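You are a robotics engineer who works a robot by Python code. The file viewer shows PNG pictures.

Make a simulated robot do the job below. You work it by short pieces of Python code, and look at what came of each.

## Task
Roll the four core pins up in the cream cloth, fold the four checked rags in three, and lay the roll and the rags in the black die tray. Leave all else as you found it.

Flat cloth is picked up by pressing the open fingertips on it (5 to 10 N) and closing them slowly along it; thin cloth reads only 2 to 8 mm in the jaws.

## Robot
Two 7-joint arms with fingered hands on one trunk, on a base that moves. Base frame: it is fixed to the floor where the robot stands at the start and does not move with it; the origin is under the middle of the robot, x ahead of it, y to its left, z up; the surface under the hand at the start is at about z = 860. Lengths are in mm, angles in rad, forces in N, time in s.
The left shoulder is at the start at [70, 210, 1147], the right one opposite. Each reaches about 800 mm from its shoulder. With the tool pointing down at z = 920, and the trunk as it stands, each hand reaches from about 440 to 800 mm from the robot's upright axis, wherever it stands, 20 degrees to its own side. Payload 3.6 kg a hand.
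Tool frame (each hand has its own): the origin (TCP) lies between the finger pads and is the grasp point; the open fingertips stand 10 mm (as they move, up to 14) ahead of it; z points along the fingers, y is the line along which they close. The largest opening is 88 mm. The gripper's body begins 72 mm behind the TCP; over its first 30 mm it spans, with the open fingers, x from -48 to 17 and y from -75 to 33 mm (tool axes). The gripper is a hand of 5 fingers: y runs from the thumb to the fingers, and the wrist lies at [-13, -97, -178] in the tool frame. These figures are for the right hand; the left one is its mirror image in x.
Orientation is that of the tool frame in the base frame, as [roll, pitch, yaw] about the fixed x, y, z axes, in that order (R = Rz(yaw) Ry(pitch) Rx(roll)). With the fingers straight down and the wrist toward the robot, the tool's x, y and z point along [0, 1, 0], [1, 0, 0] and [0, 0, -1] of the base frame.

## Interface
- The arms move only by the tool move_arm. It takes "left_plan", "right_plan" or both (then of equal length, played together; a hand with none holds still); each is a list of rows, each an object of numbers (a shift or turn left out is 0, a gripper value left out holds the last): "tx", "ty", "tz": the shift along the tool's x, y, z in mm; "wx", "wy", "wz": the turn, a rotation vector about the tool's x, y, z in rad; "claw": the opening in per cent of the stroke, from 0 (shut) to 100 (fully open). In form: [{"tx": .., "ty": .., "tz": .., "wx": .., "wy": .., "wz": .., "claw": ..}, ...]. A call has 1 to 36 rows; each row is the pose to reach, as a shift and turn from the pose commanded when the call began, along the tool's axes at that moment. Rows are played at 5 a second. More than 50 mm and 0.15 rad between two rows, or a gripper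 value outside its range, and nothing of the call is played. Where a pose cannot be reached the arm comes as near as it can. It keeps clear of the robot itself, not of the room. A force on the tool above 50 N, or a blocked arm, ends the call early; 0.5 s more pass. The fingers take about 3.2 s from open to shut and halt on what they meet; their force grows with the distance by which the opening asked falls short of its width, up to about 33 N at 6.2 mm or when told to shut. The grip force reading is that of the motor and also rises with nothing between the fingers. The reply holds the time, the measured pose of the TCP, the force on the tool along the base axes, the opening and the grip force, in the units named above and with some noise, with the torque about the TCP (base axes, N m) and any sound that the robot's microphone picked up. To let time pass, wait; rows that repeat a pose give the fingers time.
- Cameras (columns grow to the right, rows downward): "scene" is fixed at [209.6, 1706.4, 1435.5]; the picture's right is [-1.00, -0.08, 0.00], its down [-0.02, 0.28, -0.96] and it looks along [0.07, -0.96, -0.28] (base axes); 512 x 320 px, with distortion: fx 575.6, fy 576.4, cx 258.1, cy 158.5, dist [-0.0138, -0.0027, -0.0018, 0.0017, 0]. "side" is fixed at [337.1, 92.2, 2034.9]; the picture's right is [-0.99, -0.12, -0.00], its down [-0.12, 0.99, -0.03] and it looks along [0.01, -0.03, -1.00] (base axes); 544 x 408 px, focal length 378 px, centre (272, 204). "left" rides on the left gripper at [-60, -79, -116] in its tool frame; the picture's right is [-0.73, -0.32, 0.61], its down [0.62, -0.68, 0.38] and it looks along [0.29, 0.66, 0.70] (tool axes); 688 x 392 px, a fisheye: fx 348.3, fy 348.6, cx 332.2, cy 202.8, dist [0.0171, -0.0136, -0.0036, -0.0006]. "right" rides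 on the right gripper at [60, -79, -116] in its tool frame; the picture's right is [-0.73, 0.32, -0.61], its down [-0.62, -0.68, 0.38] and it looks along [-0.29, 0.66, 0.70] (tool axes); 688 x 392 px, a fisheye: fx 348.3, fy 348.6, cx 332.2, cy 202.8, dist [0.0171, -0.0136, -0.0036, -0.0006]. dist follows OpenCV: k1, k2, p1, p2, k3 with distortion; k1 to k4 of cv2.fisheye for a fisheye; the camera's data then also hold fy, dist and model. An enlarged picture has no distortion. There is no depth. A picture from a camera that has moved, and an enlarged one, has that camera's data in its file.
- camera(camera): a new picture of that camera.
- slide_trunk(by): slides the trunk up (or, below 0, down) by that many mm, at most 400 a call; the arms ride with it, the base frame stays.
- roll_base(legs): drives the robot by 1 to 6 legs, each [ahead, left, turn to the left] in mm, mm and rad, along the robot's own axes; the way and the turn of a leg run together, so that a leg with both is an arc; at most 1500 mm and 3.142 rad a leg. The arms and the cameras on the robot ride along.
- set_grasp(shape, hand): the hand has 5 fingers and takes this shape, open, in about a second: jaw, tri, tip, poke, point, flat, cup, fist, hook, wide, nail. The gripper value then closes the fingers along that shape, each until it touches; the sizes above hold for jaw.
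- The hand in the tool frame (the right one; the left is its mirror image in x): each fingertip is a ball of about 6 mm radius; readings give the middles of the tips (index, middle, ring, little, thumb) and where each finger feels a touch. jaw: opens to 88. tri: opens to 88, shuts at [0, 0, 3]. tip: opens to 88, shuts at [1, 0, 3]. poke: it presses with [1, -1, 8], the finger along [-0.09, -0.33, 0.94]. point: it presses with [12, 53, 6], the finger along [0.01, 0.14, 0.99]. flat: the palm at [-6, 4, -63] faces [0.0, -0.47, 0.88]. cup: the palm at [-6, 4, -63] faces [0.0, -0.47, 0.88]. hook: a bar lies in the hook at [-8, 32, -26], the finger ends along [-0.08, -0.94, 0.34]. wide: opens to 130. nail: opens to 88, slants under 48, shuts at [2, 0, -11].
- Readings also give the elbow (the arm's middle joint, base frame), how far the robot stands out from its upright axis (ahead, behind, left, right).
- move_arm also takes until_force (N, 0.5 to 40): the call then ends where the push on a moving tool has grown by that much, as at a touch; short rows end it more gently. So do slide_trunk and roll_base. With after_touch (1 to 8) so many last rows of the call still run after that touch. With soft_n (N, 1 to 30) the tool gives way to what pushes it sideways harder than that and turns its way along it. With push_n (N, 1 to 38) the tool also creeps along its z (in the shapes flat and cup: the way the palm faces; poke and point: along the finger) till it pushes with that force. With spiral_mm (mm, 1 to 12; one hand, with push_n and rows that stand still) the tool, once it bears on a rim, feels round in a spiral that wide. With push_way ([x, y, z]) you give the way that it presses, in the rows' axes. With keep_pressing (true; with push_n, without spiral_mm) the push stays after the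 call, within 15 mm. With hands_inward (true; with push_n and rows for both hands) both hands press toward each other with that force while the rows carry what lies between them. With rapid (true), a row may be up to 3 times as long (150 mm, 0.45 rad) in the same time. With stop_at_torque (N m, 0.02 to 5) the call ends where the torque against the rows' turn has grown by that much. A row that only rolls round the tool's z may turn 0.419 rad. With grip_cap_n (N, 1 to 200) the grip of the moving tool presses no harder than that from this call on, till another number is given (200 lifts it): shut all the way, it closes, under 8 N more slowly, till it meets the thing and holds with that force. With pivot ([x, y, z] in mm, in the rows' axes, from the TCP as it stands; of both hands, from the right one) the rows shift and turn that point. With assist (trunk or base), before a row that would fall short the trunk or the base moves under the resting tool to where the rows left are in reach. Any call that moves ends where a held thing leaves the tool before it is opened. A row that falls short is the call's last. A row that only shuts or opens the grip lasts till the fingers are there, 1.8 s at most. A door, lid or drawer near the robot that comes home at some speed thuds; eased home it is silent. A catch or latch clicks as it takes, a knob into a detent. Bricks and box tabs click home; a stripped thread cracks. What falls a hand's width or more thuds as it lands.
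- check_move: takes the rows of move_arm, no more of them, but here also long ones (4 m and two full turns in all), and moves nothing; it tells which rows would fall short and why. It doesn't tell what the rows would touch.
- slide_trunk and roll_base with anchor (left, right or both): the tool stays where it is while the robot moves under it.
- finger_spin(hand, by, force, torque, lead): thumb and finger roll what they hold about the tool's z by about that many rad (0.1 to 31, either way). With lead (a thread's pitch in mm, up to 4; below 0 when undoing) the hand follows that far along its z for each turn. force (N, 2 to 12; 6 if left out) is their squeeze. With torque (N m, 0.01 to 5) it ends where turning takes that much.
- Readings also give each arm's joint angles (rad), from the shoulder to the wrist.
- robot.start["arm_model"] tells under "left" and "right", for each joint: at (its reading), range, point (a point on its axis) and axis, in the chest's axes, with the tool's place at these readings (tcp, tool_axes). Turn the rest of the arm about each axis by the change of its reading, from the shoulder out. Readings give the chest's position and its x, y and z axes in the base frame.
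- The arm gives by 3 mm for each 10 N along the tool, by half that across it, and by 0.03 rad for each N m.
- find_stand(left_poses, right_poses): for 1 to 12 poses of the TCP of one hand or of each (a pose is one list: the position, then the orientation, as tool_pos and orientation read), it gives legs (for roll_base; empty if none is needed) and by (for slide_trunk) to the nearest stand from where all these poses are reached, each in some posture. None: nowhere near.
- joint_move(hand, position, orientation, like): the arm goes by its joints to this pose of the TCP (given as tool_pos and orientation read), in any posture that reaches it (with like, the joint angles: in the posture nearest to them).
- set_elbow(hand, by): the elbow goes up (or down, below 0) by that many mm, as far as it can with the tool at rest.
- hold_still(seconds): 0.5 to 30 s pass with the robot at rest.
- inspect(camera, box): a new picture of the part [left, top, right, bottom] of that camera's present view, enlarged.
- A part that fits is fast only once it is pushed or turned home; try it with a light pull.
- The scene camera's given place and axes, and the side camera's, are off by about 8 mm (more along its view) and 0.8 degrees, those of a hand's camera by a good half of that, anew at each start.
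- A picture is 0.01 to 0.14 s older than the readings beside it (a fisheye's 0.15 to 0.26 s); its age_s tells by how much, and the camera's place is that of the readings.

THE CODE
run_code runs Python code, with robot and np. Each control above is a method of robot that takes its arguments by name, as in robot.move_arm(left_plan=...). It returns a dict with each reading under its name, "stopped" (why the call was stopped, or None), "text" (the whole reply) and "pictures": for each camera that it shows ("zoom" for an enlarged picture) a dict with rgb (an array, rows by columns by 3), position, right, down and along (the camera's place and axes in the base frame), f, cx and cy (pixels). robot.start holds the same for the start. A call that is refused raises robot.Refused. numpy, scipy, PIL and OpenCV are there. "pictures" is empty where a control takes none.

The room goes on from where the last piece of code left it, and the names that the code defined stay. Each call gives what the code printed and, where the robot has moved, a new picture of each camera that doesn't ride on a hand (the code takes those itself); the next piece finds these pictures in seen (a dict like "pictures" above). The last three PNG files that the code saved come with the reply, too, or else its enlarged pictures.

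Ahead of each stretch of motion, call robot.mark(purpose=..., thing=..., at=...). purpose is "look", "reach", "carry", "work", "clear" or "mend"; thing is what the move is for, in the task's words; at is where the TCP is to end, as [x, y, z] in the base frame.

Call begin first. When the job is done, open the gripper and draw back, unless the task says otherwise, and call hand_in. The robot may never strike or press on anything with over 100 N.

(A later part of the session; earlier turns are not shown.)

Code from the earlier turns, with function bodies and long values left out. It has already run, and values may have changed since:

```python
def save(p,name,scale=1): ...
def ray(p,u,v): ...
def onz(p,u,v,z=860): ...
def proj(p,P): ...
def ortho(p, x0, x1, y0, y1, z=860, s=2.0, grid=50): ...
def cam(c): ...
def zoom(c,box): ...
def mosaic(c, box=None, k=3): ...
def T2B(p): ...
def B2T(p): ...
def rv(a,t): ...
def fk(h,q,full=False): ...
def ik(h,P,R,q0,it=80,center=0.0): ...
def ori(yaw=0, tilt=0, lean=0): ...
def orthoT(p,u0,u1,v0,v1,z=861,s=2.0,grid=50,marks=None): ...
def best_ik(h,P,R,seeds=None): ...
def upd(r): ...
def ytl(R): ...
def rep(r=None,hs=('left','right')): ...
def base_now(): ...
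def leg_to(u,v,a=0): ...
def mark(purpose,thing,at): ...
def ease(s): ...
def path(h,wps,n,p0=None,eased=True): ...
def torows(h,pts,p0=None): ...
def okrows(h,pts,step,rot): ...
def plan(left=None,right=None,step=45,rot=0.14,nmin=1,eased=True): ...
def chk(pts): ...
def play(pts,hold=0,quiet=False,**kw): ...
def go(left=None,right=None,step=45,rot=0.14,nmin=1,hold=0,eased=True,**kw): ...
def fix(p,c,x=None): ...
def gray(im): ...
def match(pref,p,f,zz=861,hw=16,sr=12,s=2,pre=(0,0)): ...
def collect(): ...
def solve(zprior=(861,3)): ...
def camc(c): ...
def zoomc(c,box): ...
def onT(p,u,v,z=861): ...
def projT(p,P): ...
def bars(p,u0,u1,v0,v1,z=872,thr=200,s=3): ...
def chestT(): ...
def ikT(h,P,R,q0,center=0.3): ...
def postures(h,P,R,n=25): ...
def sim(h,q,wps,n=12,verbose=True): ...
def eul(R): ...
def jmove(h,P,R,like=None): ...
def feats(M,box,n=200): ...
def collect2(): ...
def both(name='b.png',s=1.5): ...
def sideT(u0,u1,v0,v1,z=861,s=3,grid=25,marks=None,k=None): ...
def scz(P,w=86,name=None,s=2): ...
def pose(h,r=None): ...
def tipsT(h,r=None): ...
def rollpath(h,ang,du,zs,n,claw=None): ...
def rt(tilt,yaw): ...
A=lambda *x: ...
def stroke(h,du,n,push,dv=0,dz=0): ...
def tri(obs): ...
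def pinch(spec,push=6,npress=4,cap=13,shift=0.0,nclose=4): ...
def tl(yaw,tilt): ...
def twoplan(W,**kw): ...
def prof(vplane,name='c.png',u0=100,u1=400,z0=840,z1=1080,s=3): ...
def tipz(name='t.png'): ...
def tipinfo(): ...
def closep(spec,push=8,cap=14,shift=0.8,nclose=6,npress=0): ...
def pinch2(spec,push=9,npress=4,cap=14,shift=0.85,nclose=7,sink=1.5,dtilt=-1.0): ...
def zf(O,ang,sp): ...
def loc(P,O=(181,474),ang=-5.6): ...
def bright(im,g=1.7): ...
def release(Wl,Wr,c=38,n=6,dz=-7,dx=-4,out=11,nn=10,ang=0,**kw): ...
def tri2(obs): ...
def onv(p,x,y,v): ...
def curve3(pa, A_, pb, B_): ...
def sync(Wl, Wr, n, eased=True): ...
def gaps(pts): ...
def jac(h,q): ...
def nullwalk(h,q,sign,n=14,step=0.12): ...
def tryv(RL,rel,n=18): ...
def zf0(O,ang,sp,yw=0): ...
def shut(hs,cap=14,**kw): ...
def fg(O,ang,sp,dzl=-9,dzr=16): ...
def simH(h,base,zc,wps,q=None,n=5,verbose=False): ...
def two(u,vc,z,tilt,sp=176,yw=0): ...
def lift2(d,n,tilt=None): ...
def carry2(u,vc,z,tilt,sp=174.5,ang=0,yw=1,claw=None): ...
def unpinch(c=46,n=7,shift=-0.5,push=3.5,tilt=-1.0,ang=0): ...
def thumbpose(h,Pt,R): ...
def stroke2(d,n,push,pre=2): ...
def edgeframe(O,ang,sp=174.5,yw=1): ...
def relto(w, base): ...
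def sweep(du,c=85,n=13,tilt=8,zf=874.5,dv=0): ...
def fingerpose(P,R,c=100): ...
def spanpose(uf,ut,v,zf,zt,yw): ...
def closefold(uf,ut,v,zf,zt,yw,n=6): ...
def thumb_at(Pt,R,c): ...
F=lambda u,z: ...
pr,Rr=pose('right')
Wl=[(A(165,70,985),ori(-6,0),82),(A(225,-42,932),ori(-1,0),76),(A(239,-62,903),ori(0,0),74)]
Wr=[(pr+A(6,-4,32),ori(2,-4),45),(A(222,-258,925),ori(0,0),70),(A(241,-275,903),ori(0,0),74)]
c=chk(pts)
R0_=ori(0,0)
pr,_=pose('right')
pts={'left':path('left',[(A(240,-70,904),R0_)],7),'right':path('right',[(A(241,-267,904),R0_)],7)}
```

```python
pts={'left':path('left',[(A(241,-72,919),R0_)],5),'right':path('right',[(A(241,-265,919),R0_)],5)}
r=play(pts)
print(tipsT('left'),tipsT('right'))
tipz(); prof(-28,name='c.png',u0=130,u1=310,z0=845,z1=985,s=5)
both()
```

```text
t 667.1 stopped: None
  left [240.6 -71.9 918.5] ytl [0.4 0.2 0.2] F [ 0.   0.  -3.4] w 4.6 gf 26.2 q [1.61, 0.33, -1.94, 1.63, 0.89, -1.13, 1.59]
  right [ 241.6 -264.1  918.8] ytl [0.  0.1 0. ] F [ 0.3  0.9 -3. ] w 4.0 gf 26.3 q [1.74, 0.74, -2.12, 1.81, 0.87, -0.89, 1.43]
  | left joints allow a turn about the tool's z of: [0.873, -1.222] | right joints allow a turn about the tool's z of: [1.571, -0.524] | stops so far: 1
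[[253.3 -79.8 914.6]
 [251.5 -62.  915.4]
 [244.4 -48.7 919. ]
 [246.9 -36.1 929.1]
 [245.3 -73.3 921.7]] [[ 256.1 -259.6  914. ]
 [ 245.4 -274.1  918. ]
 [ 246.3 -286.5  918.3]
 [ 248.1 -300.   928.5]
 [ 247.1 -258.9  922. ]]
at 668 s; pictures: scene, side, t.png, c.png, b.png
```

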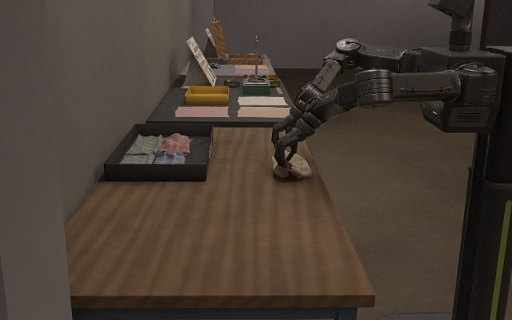

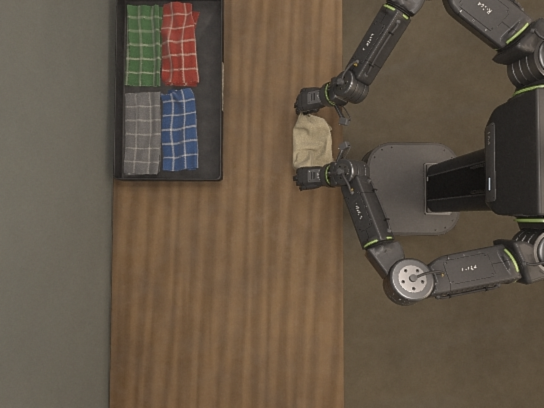

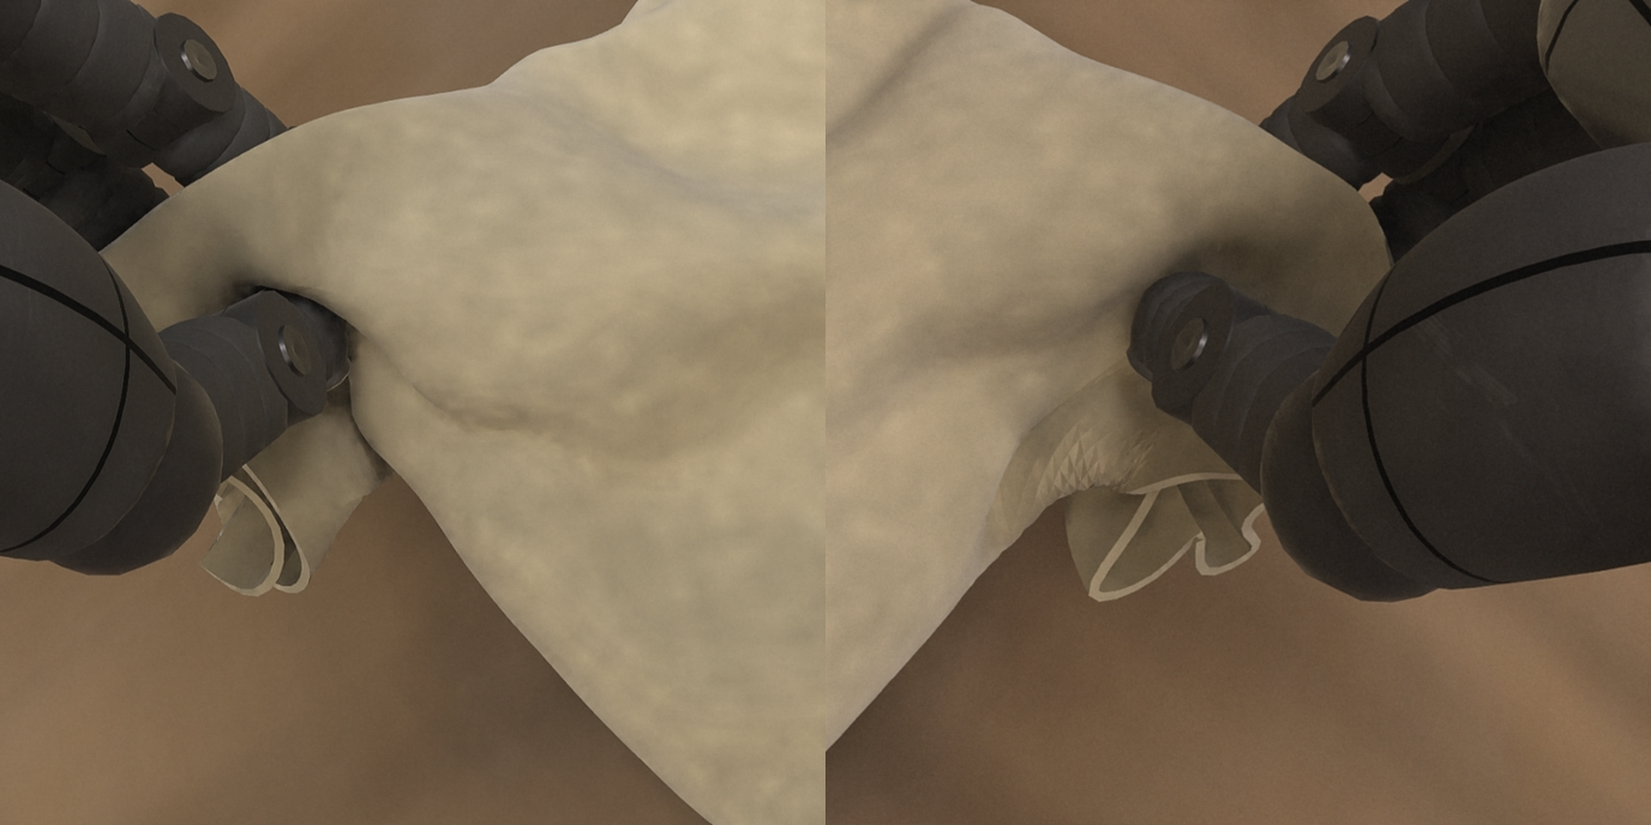

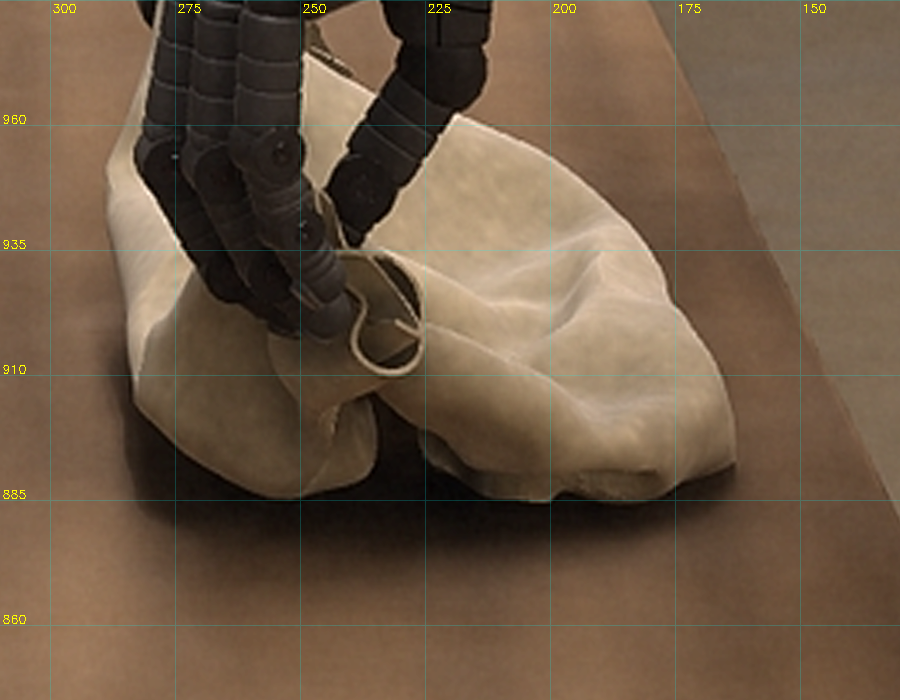

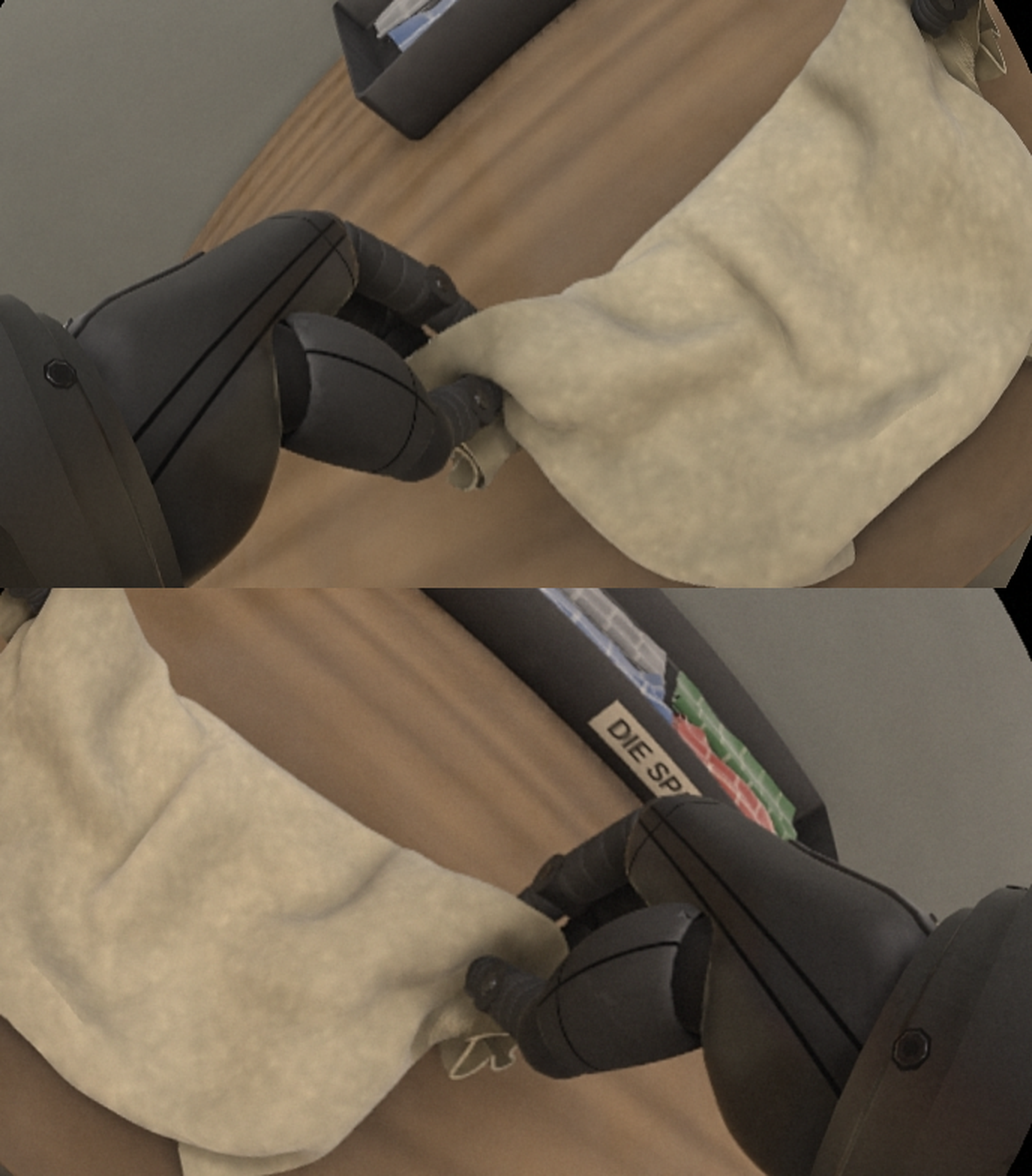

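```python
Rt=rt(-10,0)
pts={'left':path('left',[(A(250,-72,985),Rt)],9),'right':path('right',[(A(250,-265,985),Rt)],9)}
c=chk(pts)
r=play(pts)
print(tipsT('left'),tipsT('right'))
tipz(); prof(-95,name='c.png',u0=140,u1=320,z0=855,z1=1015,s=5)
both()
```

```text
check: every row is in reach
left fingertips at the last pose, as now bent (base frame): [[271.0, -48.0, 984.0], [266.0, -31.0, 985.0], [258.0, -19.0, 987.0], [257.0, -6.0, 997.0], [261.0, -42.0, 990.0]]
right fingertips at the last pose, as now bent (base frame): [[293.0, -228.0, 983.0], [283.0, -244.0, 985.0], [285.0, -257.0, 986.0], [286.0, -270.0, 996.0], [282.0, -229.0, 989.0]]
t 670.7 stopped: None
  left [249.8 -71.8 985.2] ytl [  0.  -10.1  -0. ] F [ 0.7 -0.3 -4. ] w 4.6 gf 25.8 q [1.72, 0.37, -1.92, 1.76, 0.78, -1.21, 1.67]
  right [ 249.5 -265.5  984. ] ytl [  0.2 -10.   -0.3] F [ 0.2  0.7 -2.6] w 4.0 gf 26.1 q [1.84, 0.81, -2.09, 1.94, 0.73, -0.96, 1.51]
  | left joints allow a turn about the tool's z of: [0.873, -1.396] | right joints allow a turn about the tool's z of: [1.745, -0.698] | stops so far: 1
[[263.  -79.8 983.7]
 [261.2 -62.  984.1]
 [253.7 -48.6 986.3]
 [254.5 -36.  996.7]
 [253.9 -73.2 989.2]] [[ 264.6 -261.   981.8]
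 [ 253.4 -275.5  983.9]
 [ 254.3 -287.9  984.4]
 [ 254.3 -301.4  994.9]
 [ 254.3 -260.3  988.1]]
at 671 s; pictures: scene, side, t.png, c.png, b.png
```

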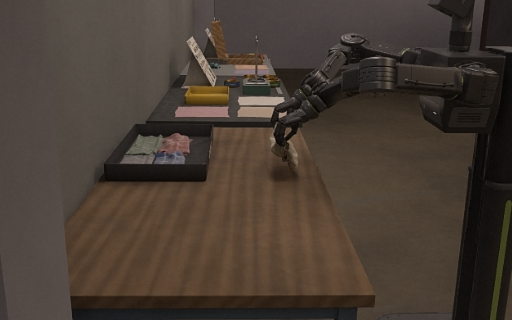

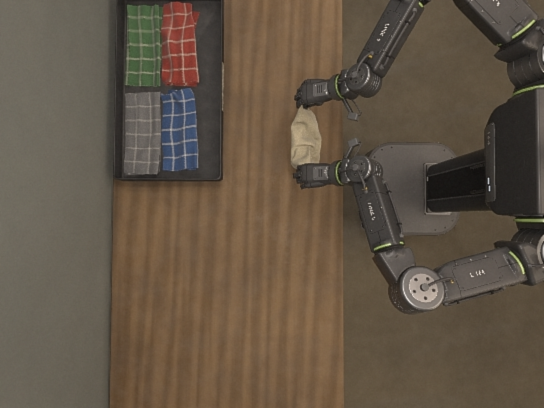

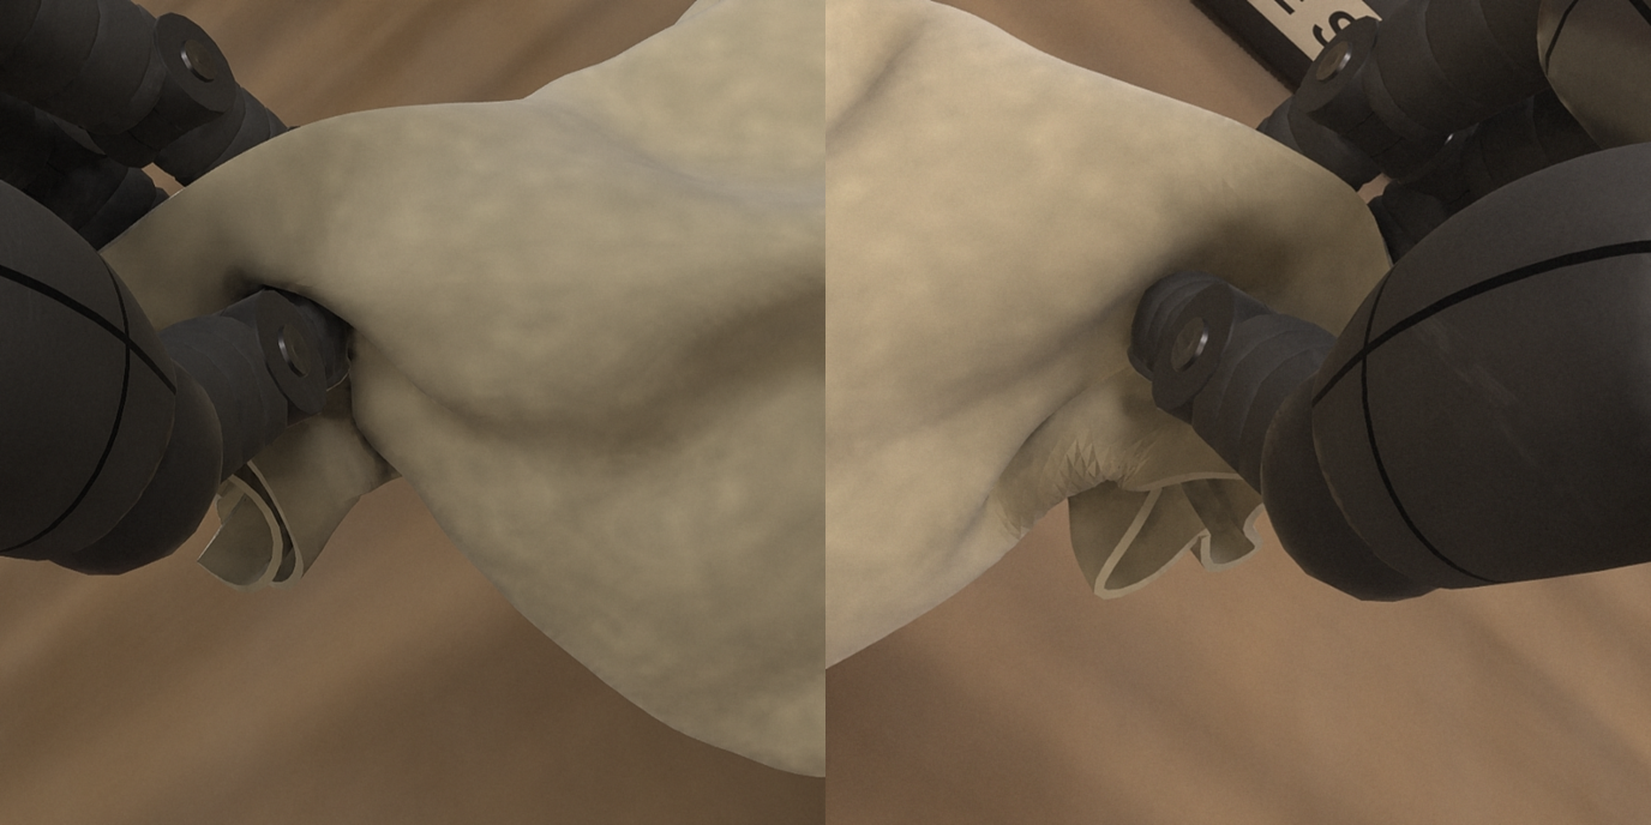

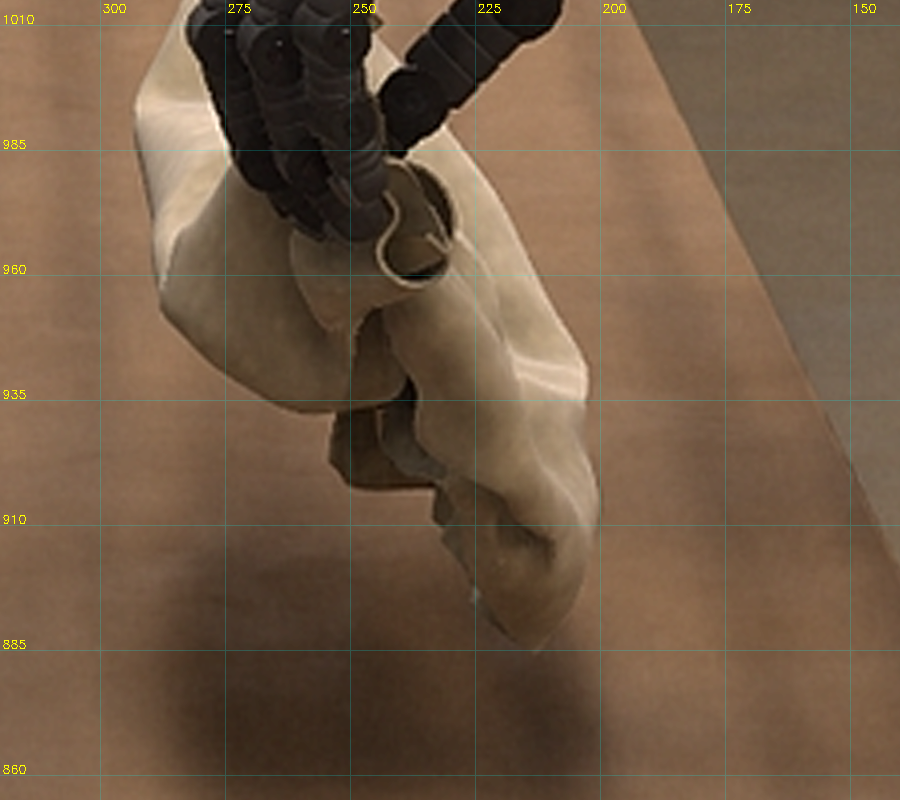

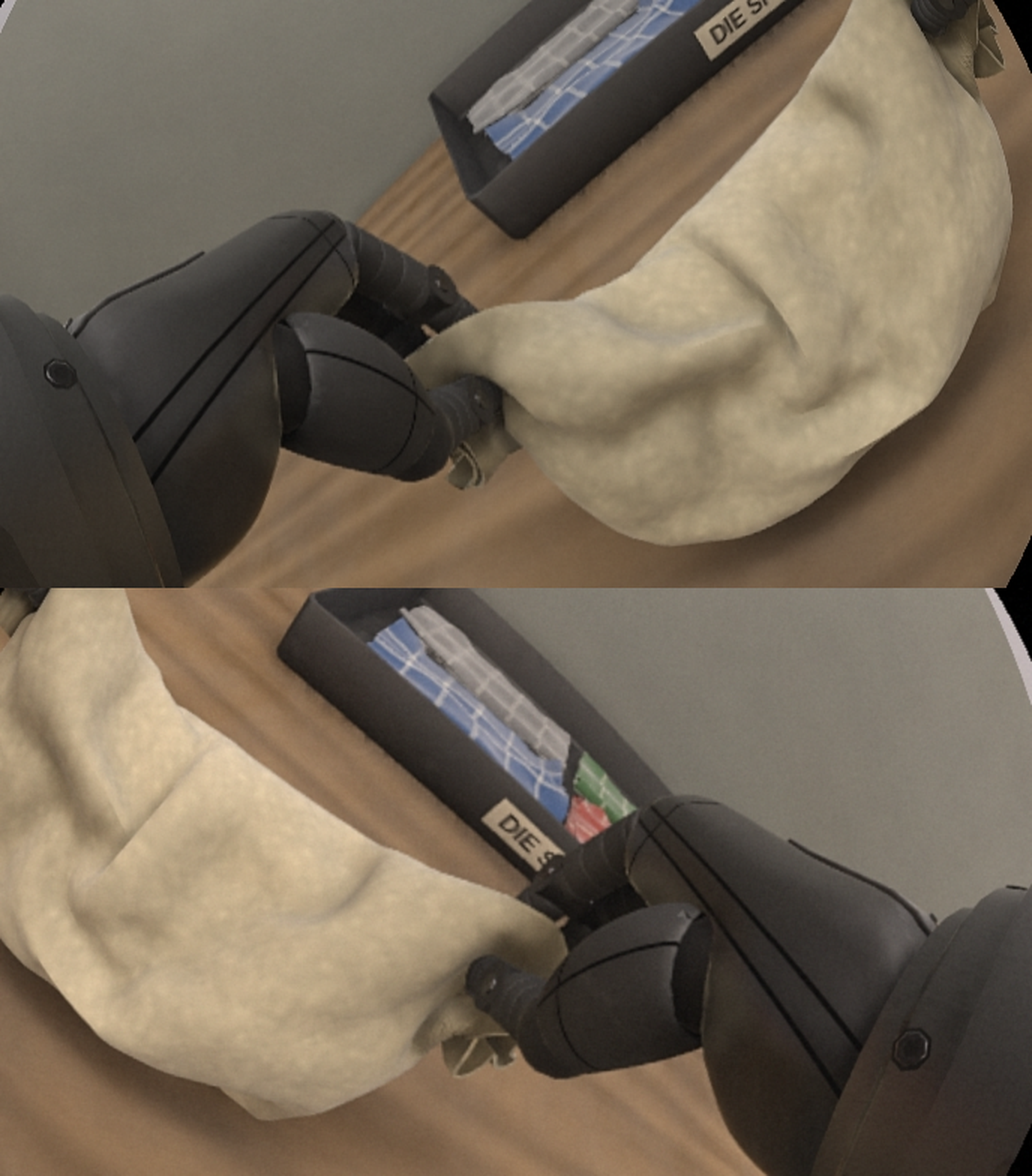

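```python
mark('mend','roll of core pins',(252,-168,918))
def ends(u,z,t,sp=193.5,vc=-168.5,c=None): return ((A(u,vc+sp/2,z),rt(t,0),c),(A(u,vc-sp/2,z),rt(t,0),c))
W=[ends(325,986,-16),ends(330,968,-18),ends(300,952,-18),ends(262,940,-16)]
pts=sync([w[0] for w in W],[w[1] for w in W],15); c=chk(pts)
if 'every row' in c['text']:
    r=play(pts)
    prof(-95,name='c.png',u0=170,u1=370,z0=850,z1=990,s=5)
    both()
```

```text
check: every row is in reach
left fingertips at the last pose, as now bent (base frame): [[283.0, -47.0, 941.0], [279.0, -29.0, 941.0], [271.0, -17.0, 942.0], [268.0, -4.0, 952.0], [272.0, -41.0, 945.0]]
right fingertips at the last pose, as now bent (base frame): [[306.0, -226.0, 941.0], [296.0, -242.0, 942.0], [297.0, -255.0, 942.0], [298.0, -268.0, 953.0], [294.0, -227.0, 946.0]]
t 674.6 stopped: None
  left [262.4 -71.9 939.9] ytl [  0.  -16.2  -0. ] F [ 1.  -1.  -3.4] w 4.6 gf 26.2 q [1.62, 0.34, -1.99, 1.72, 0.54, -1.19, 1.81]
  right [ 262.1 -264.6  940.1] ytl [ -0.1 -16.1   0. ] F [ 0.8  0.3 -2.3] w 3.3 gf 25.9 q [1.66, 0.8, -2.05, 1.9, 0.43, -0.96, 1.66]
  | left joints allow a turn about the tool's z of: [1.222, -1.571] | right joints allow a turn about the tool's z of: [2.094, -0.873] | stops so far: 1
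at 675 s; pictures: scene, side, c.png, b.png
```

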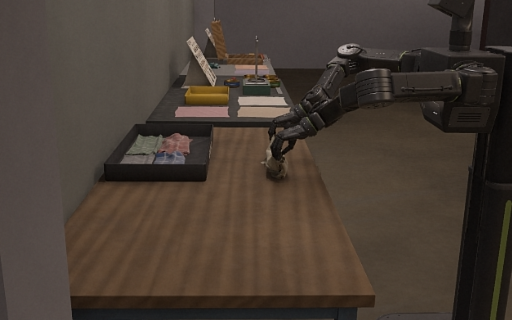

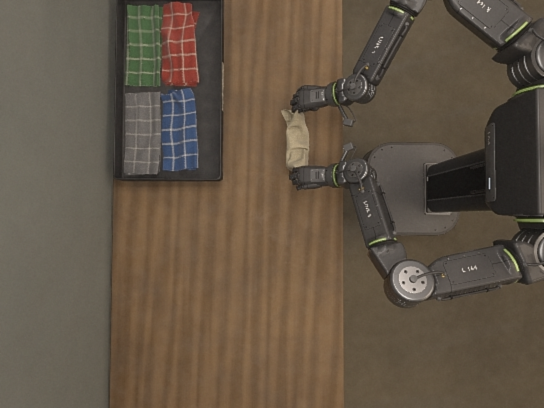

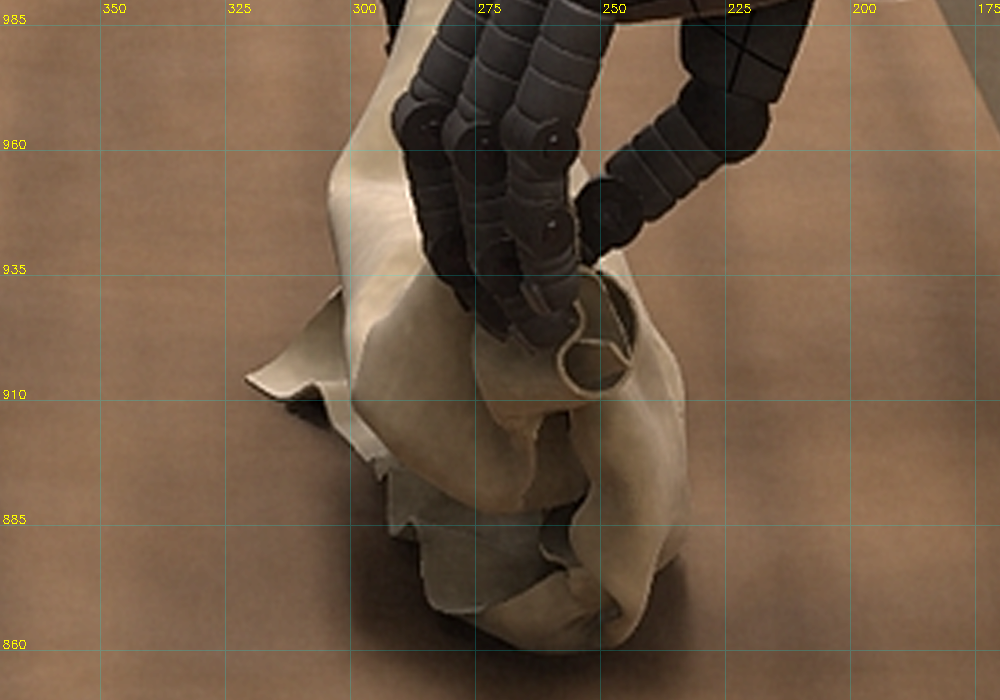

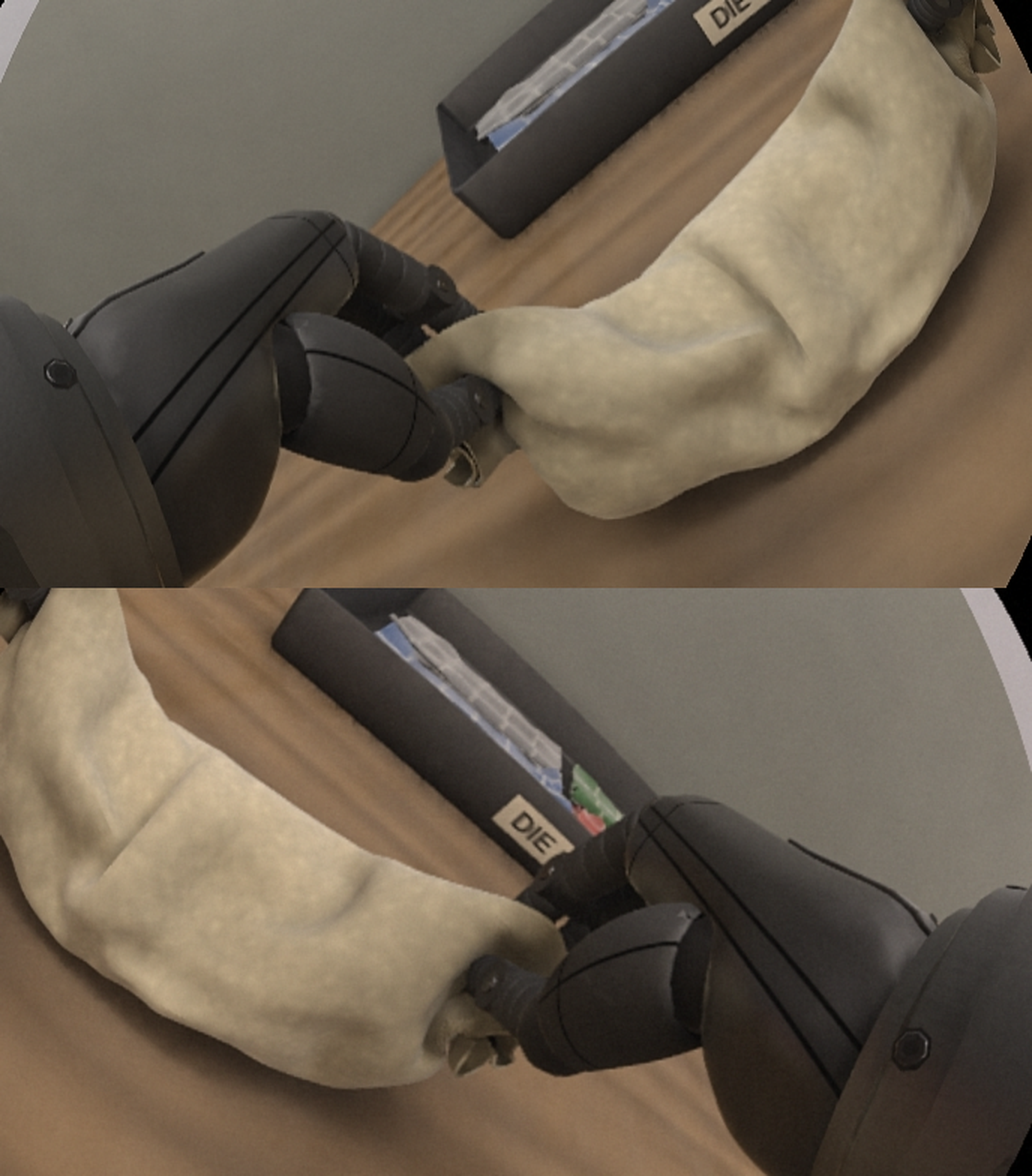

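```python
W=[ends(244,926,-13),ends(234,914,-9),ends(234,903,-4,sp=198)]
pts=sync([w[0] for w in W],[w[1] for w in W],7); c=chk(pts)
if 'every row' in c['text']:
    r=play(pts)
    prof(-95,name='c.png',u0=170,u1=370,z0=850,z1=970,s=5)
    both(); save(sideT(170,350,-340,0,z=875,s=3,grid=25),'a.png')
```

```text
check: every row is in reach
left fingertips at the last pose, as now bent (base frame): [[254.0, -48.0, 901.0], [250.0, -31.0, 902.0], [242.0, -18.0, 904.0], [242.0, -5.0, 914.0], [245.0, -42.0, 907.0]]
right fingertips at the last pose, as now bent (base frame): [[279.0, -232.0, 900.0], [269.0, -248.0, 904.0], [270.0, -261.0, 905.0], [272.0, -274.0, 915.0], [267.0, -233.0, 907.0]]
t 676.8 stopped: None
  left [233.2 -69.9 903.5] ytl [-0.2 -3.8 -0.2] F [0.7 0.4 0.1] w 4.6 gf 25.8 q [1.57, 0.34, -1.97, 1.69, 0.74, -1.14, 1.69]
  right [ 234.  -267.4  904.1] ytl [-0.2 -4.2  0.5] F [0.4 0.1 0.4] w 3.3 gf 26.0 q [1.67, 0.78, -2.1, 1.87, 0.67, -0.9, 1.55]
  | left joints allow a turn about the tool's z of: [0.873, -1.396] | right joints allow a turn about the tool's z of: [1.92, -0.698] | stops so far: 1
at 677 s; pictures: scene, side, c.png, b.png, a.png
```

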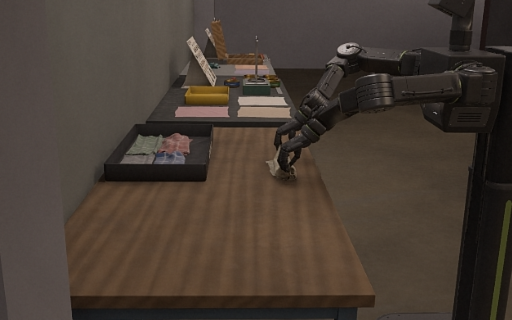

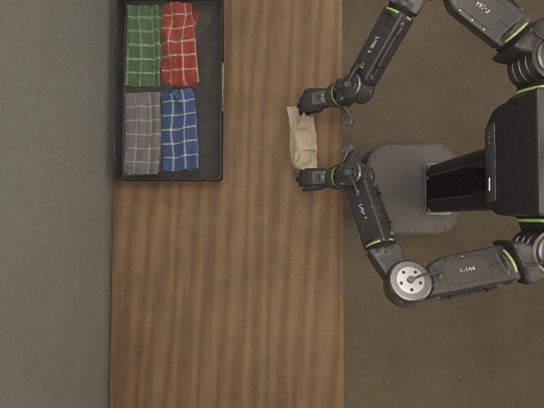

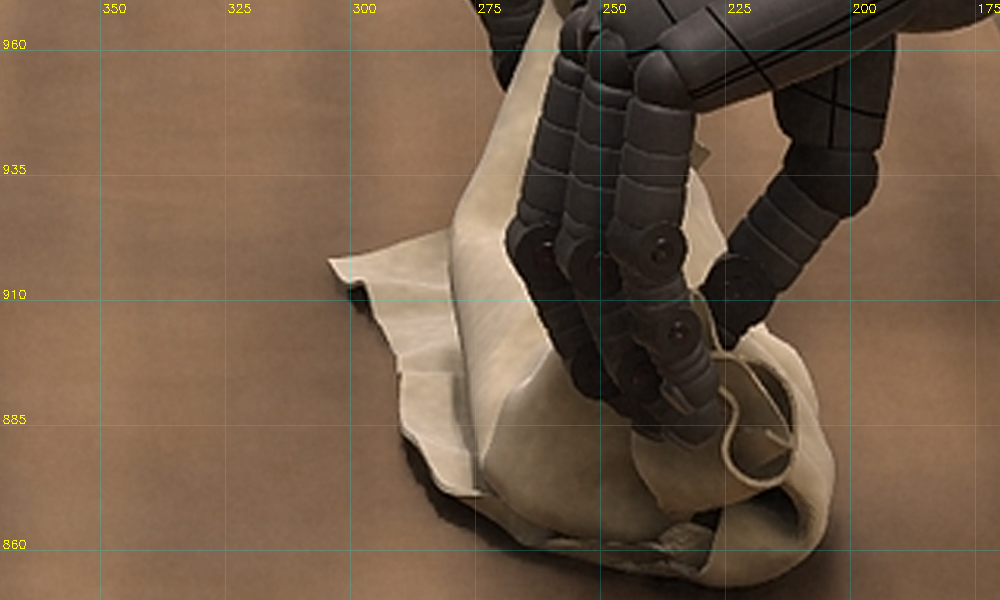

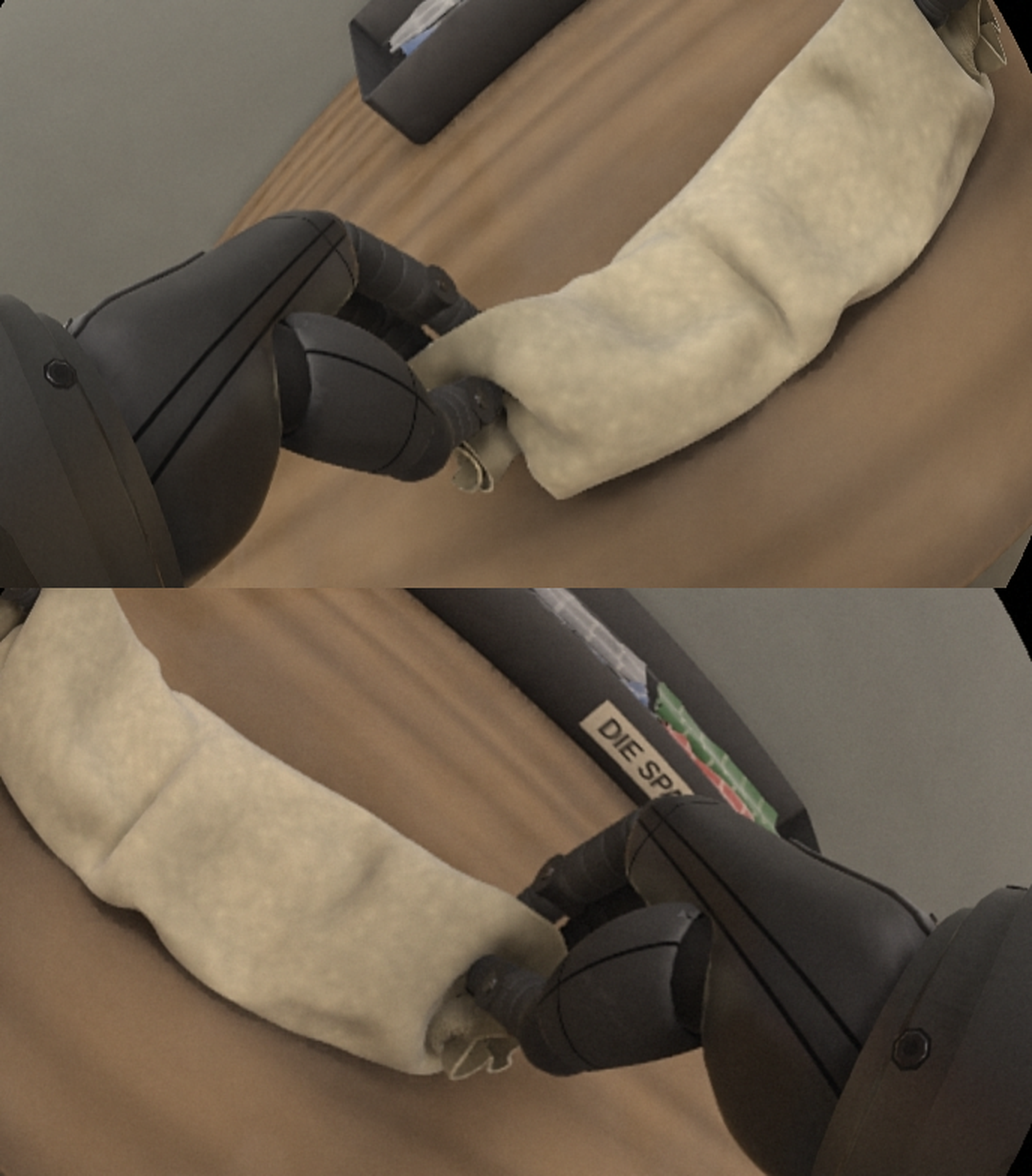

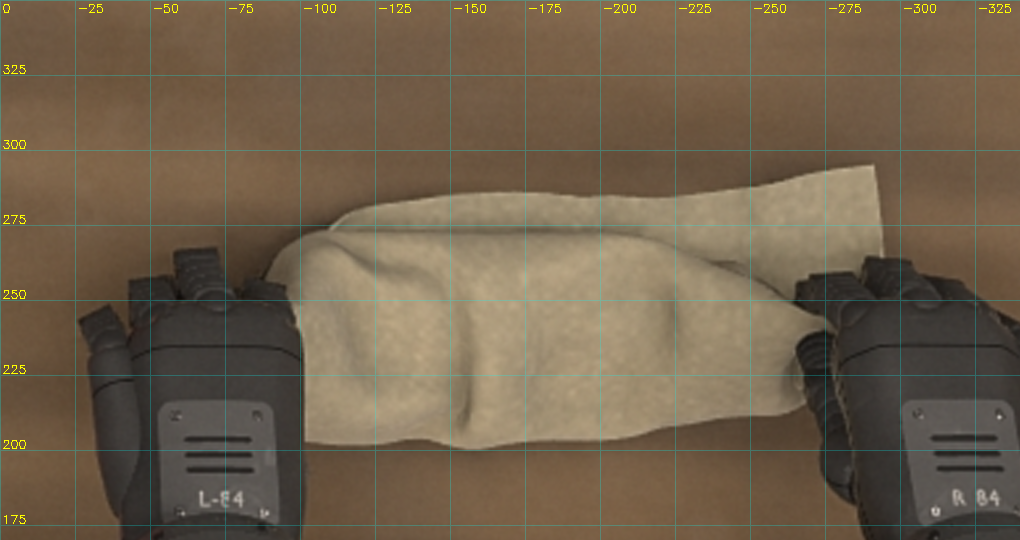

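```python
mark('carry','roll of core pins',(523,-468,906))
W=[ends(238,925,-8,sp=194),ends(246,985,-14),ends(250,1045,-16)]
pts=sync([w[0] for w in W],[w[1] for w in W],14); c=chk(pts)
if 'every row' in c['text']:
    r=play(pts)
    print(tipsT('left'),tipsT('right'))
    tipz(); prof(-95,name='c.png',u0=150,u1=350,z0=890,z1=1070,s=5)
    both()
```

```text
check: every row is in reach
left fingertips at the last pose, as now bent (base frame): [[271.0, -48.0, 1045.0], [266.0, -30.0, 1046.0], [258.0, -18.0, 1047.0], [256.0, -5.0, 1057.0], [260.0, -42.0, 1050.0]]
right fingertips at the last pose, as now bent (base frame): [[295.0, -227.0, 1045.0], [285.0, -243.0, 1046.0], [286.0, -256.0, 1046.0], [286.0, -269.0, 1057.0], [283.0, -228.0, 1048.0]]
t 680.0 stopped: None
  left [ 250.1  -71.6 1044.1] ytl [  0.  -15.9  -0.2] F [ 0.5 -0.2 -4. ] w 4.6 gf 26.1 q [1.87, 0.38, -1.95, 1.84, 0.8, -1.23, 1.73]
  right [ 250.6 -264.5 1044. ] ytl [  0.2 -15.7  -0.6] F [ 0.7  0.2 -2.5] w 3.3 gf 25.8 q [1.92, 0.86, -2.02, 2.02, 0.73, -1.04, 1.48]
  | left joints allow a turn about the tool's z of: [0.873, -1.571] | right joints allow a turn about the tool's z of: [1.92, -0.698] | stops so far: 1
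[[ 263.3  -79.6 1043.9]
 [ 261.5  -61.8 1044.1]
 [ 253.8  -48.4 1045.5]
 [ 253.6  -35.8 1055.9]
 [ 253.7  -73.  1048.5]] [[ 267.3 -259.7 1043.7]
 [ 256.3 -274.2 1043.1]
 [ 255.3 -286.9 1045. ]
 [ 254.3 -300.3 1055.5]
 [ 254.1 -259.2 1047.3]]
at 681 s; pictures: scene, side, t.png, c.png, b.png
```

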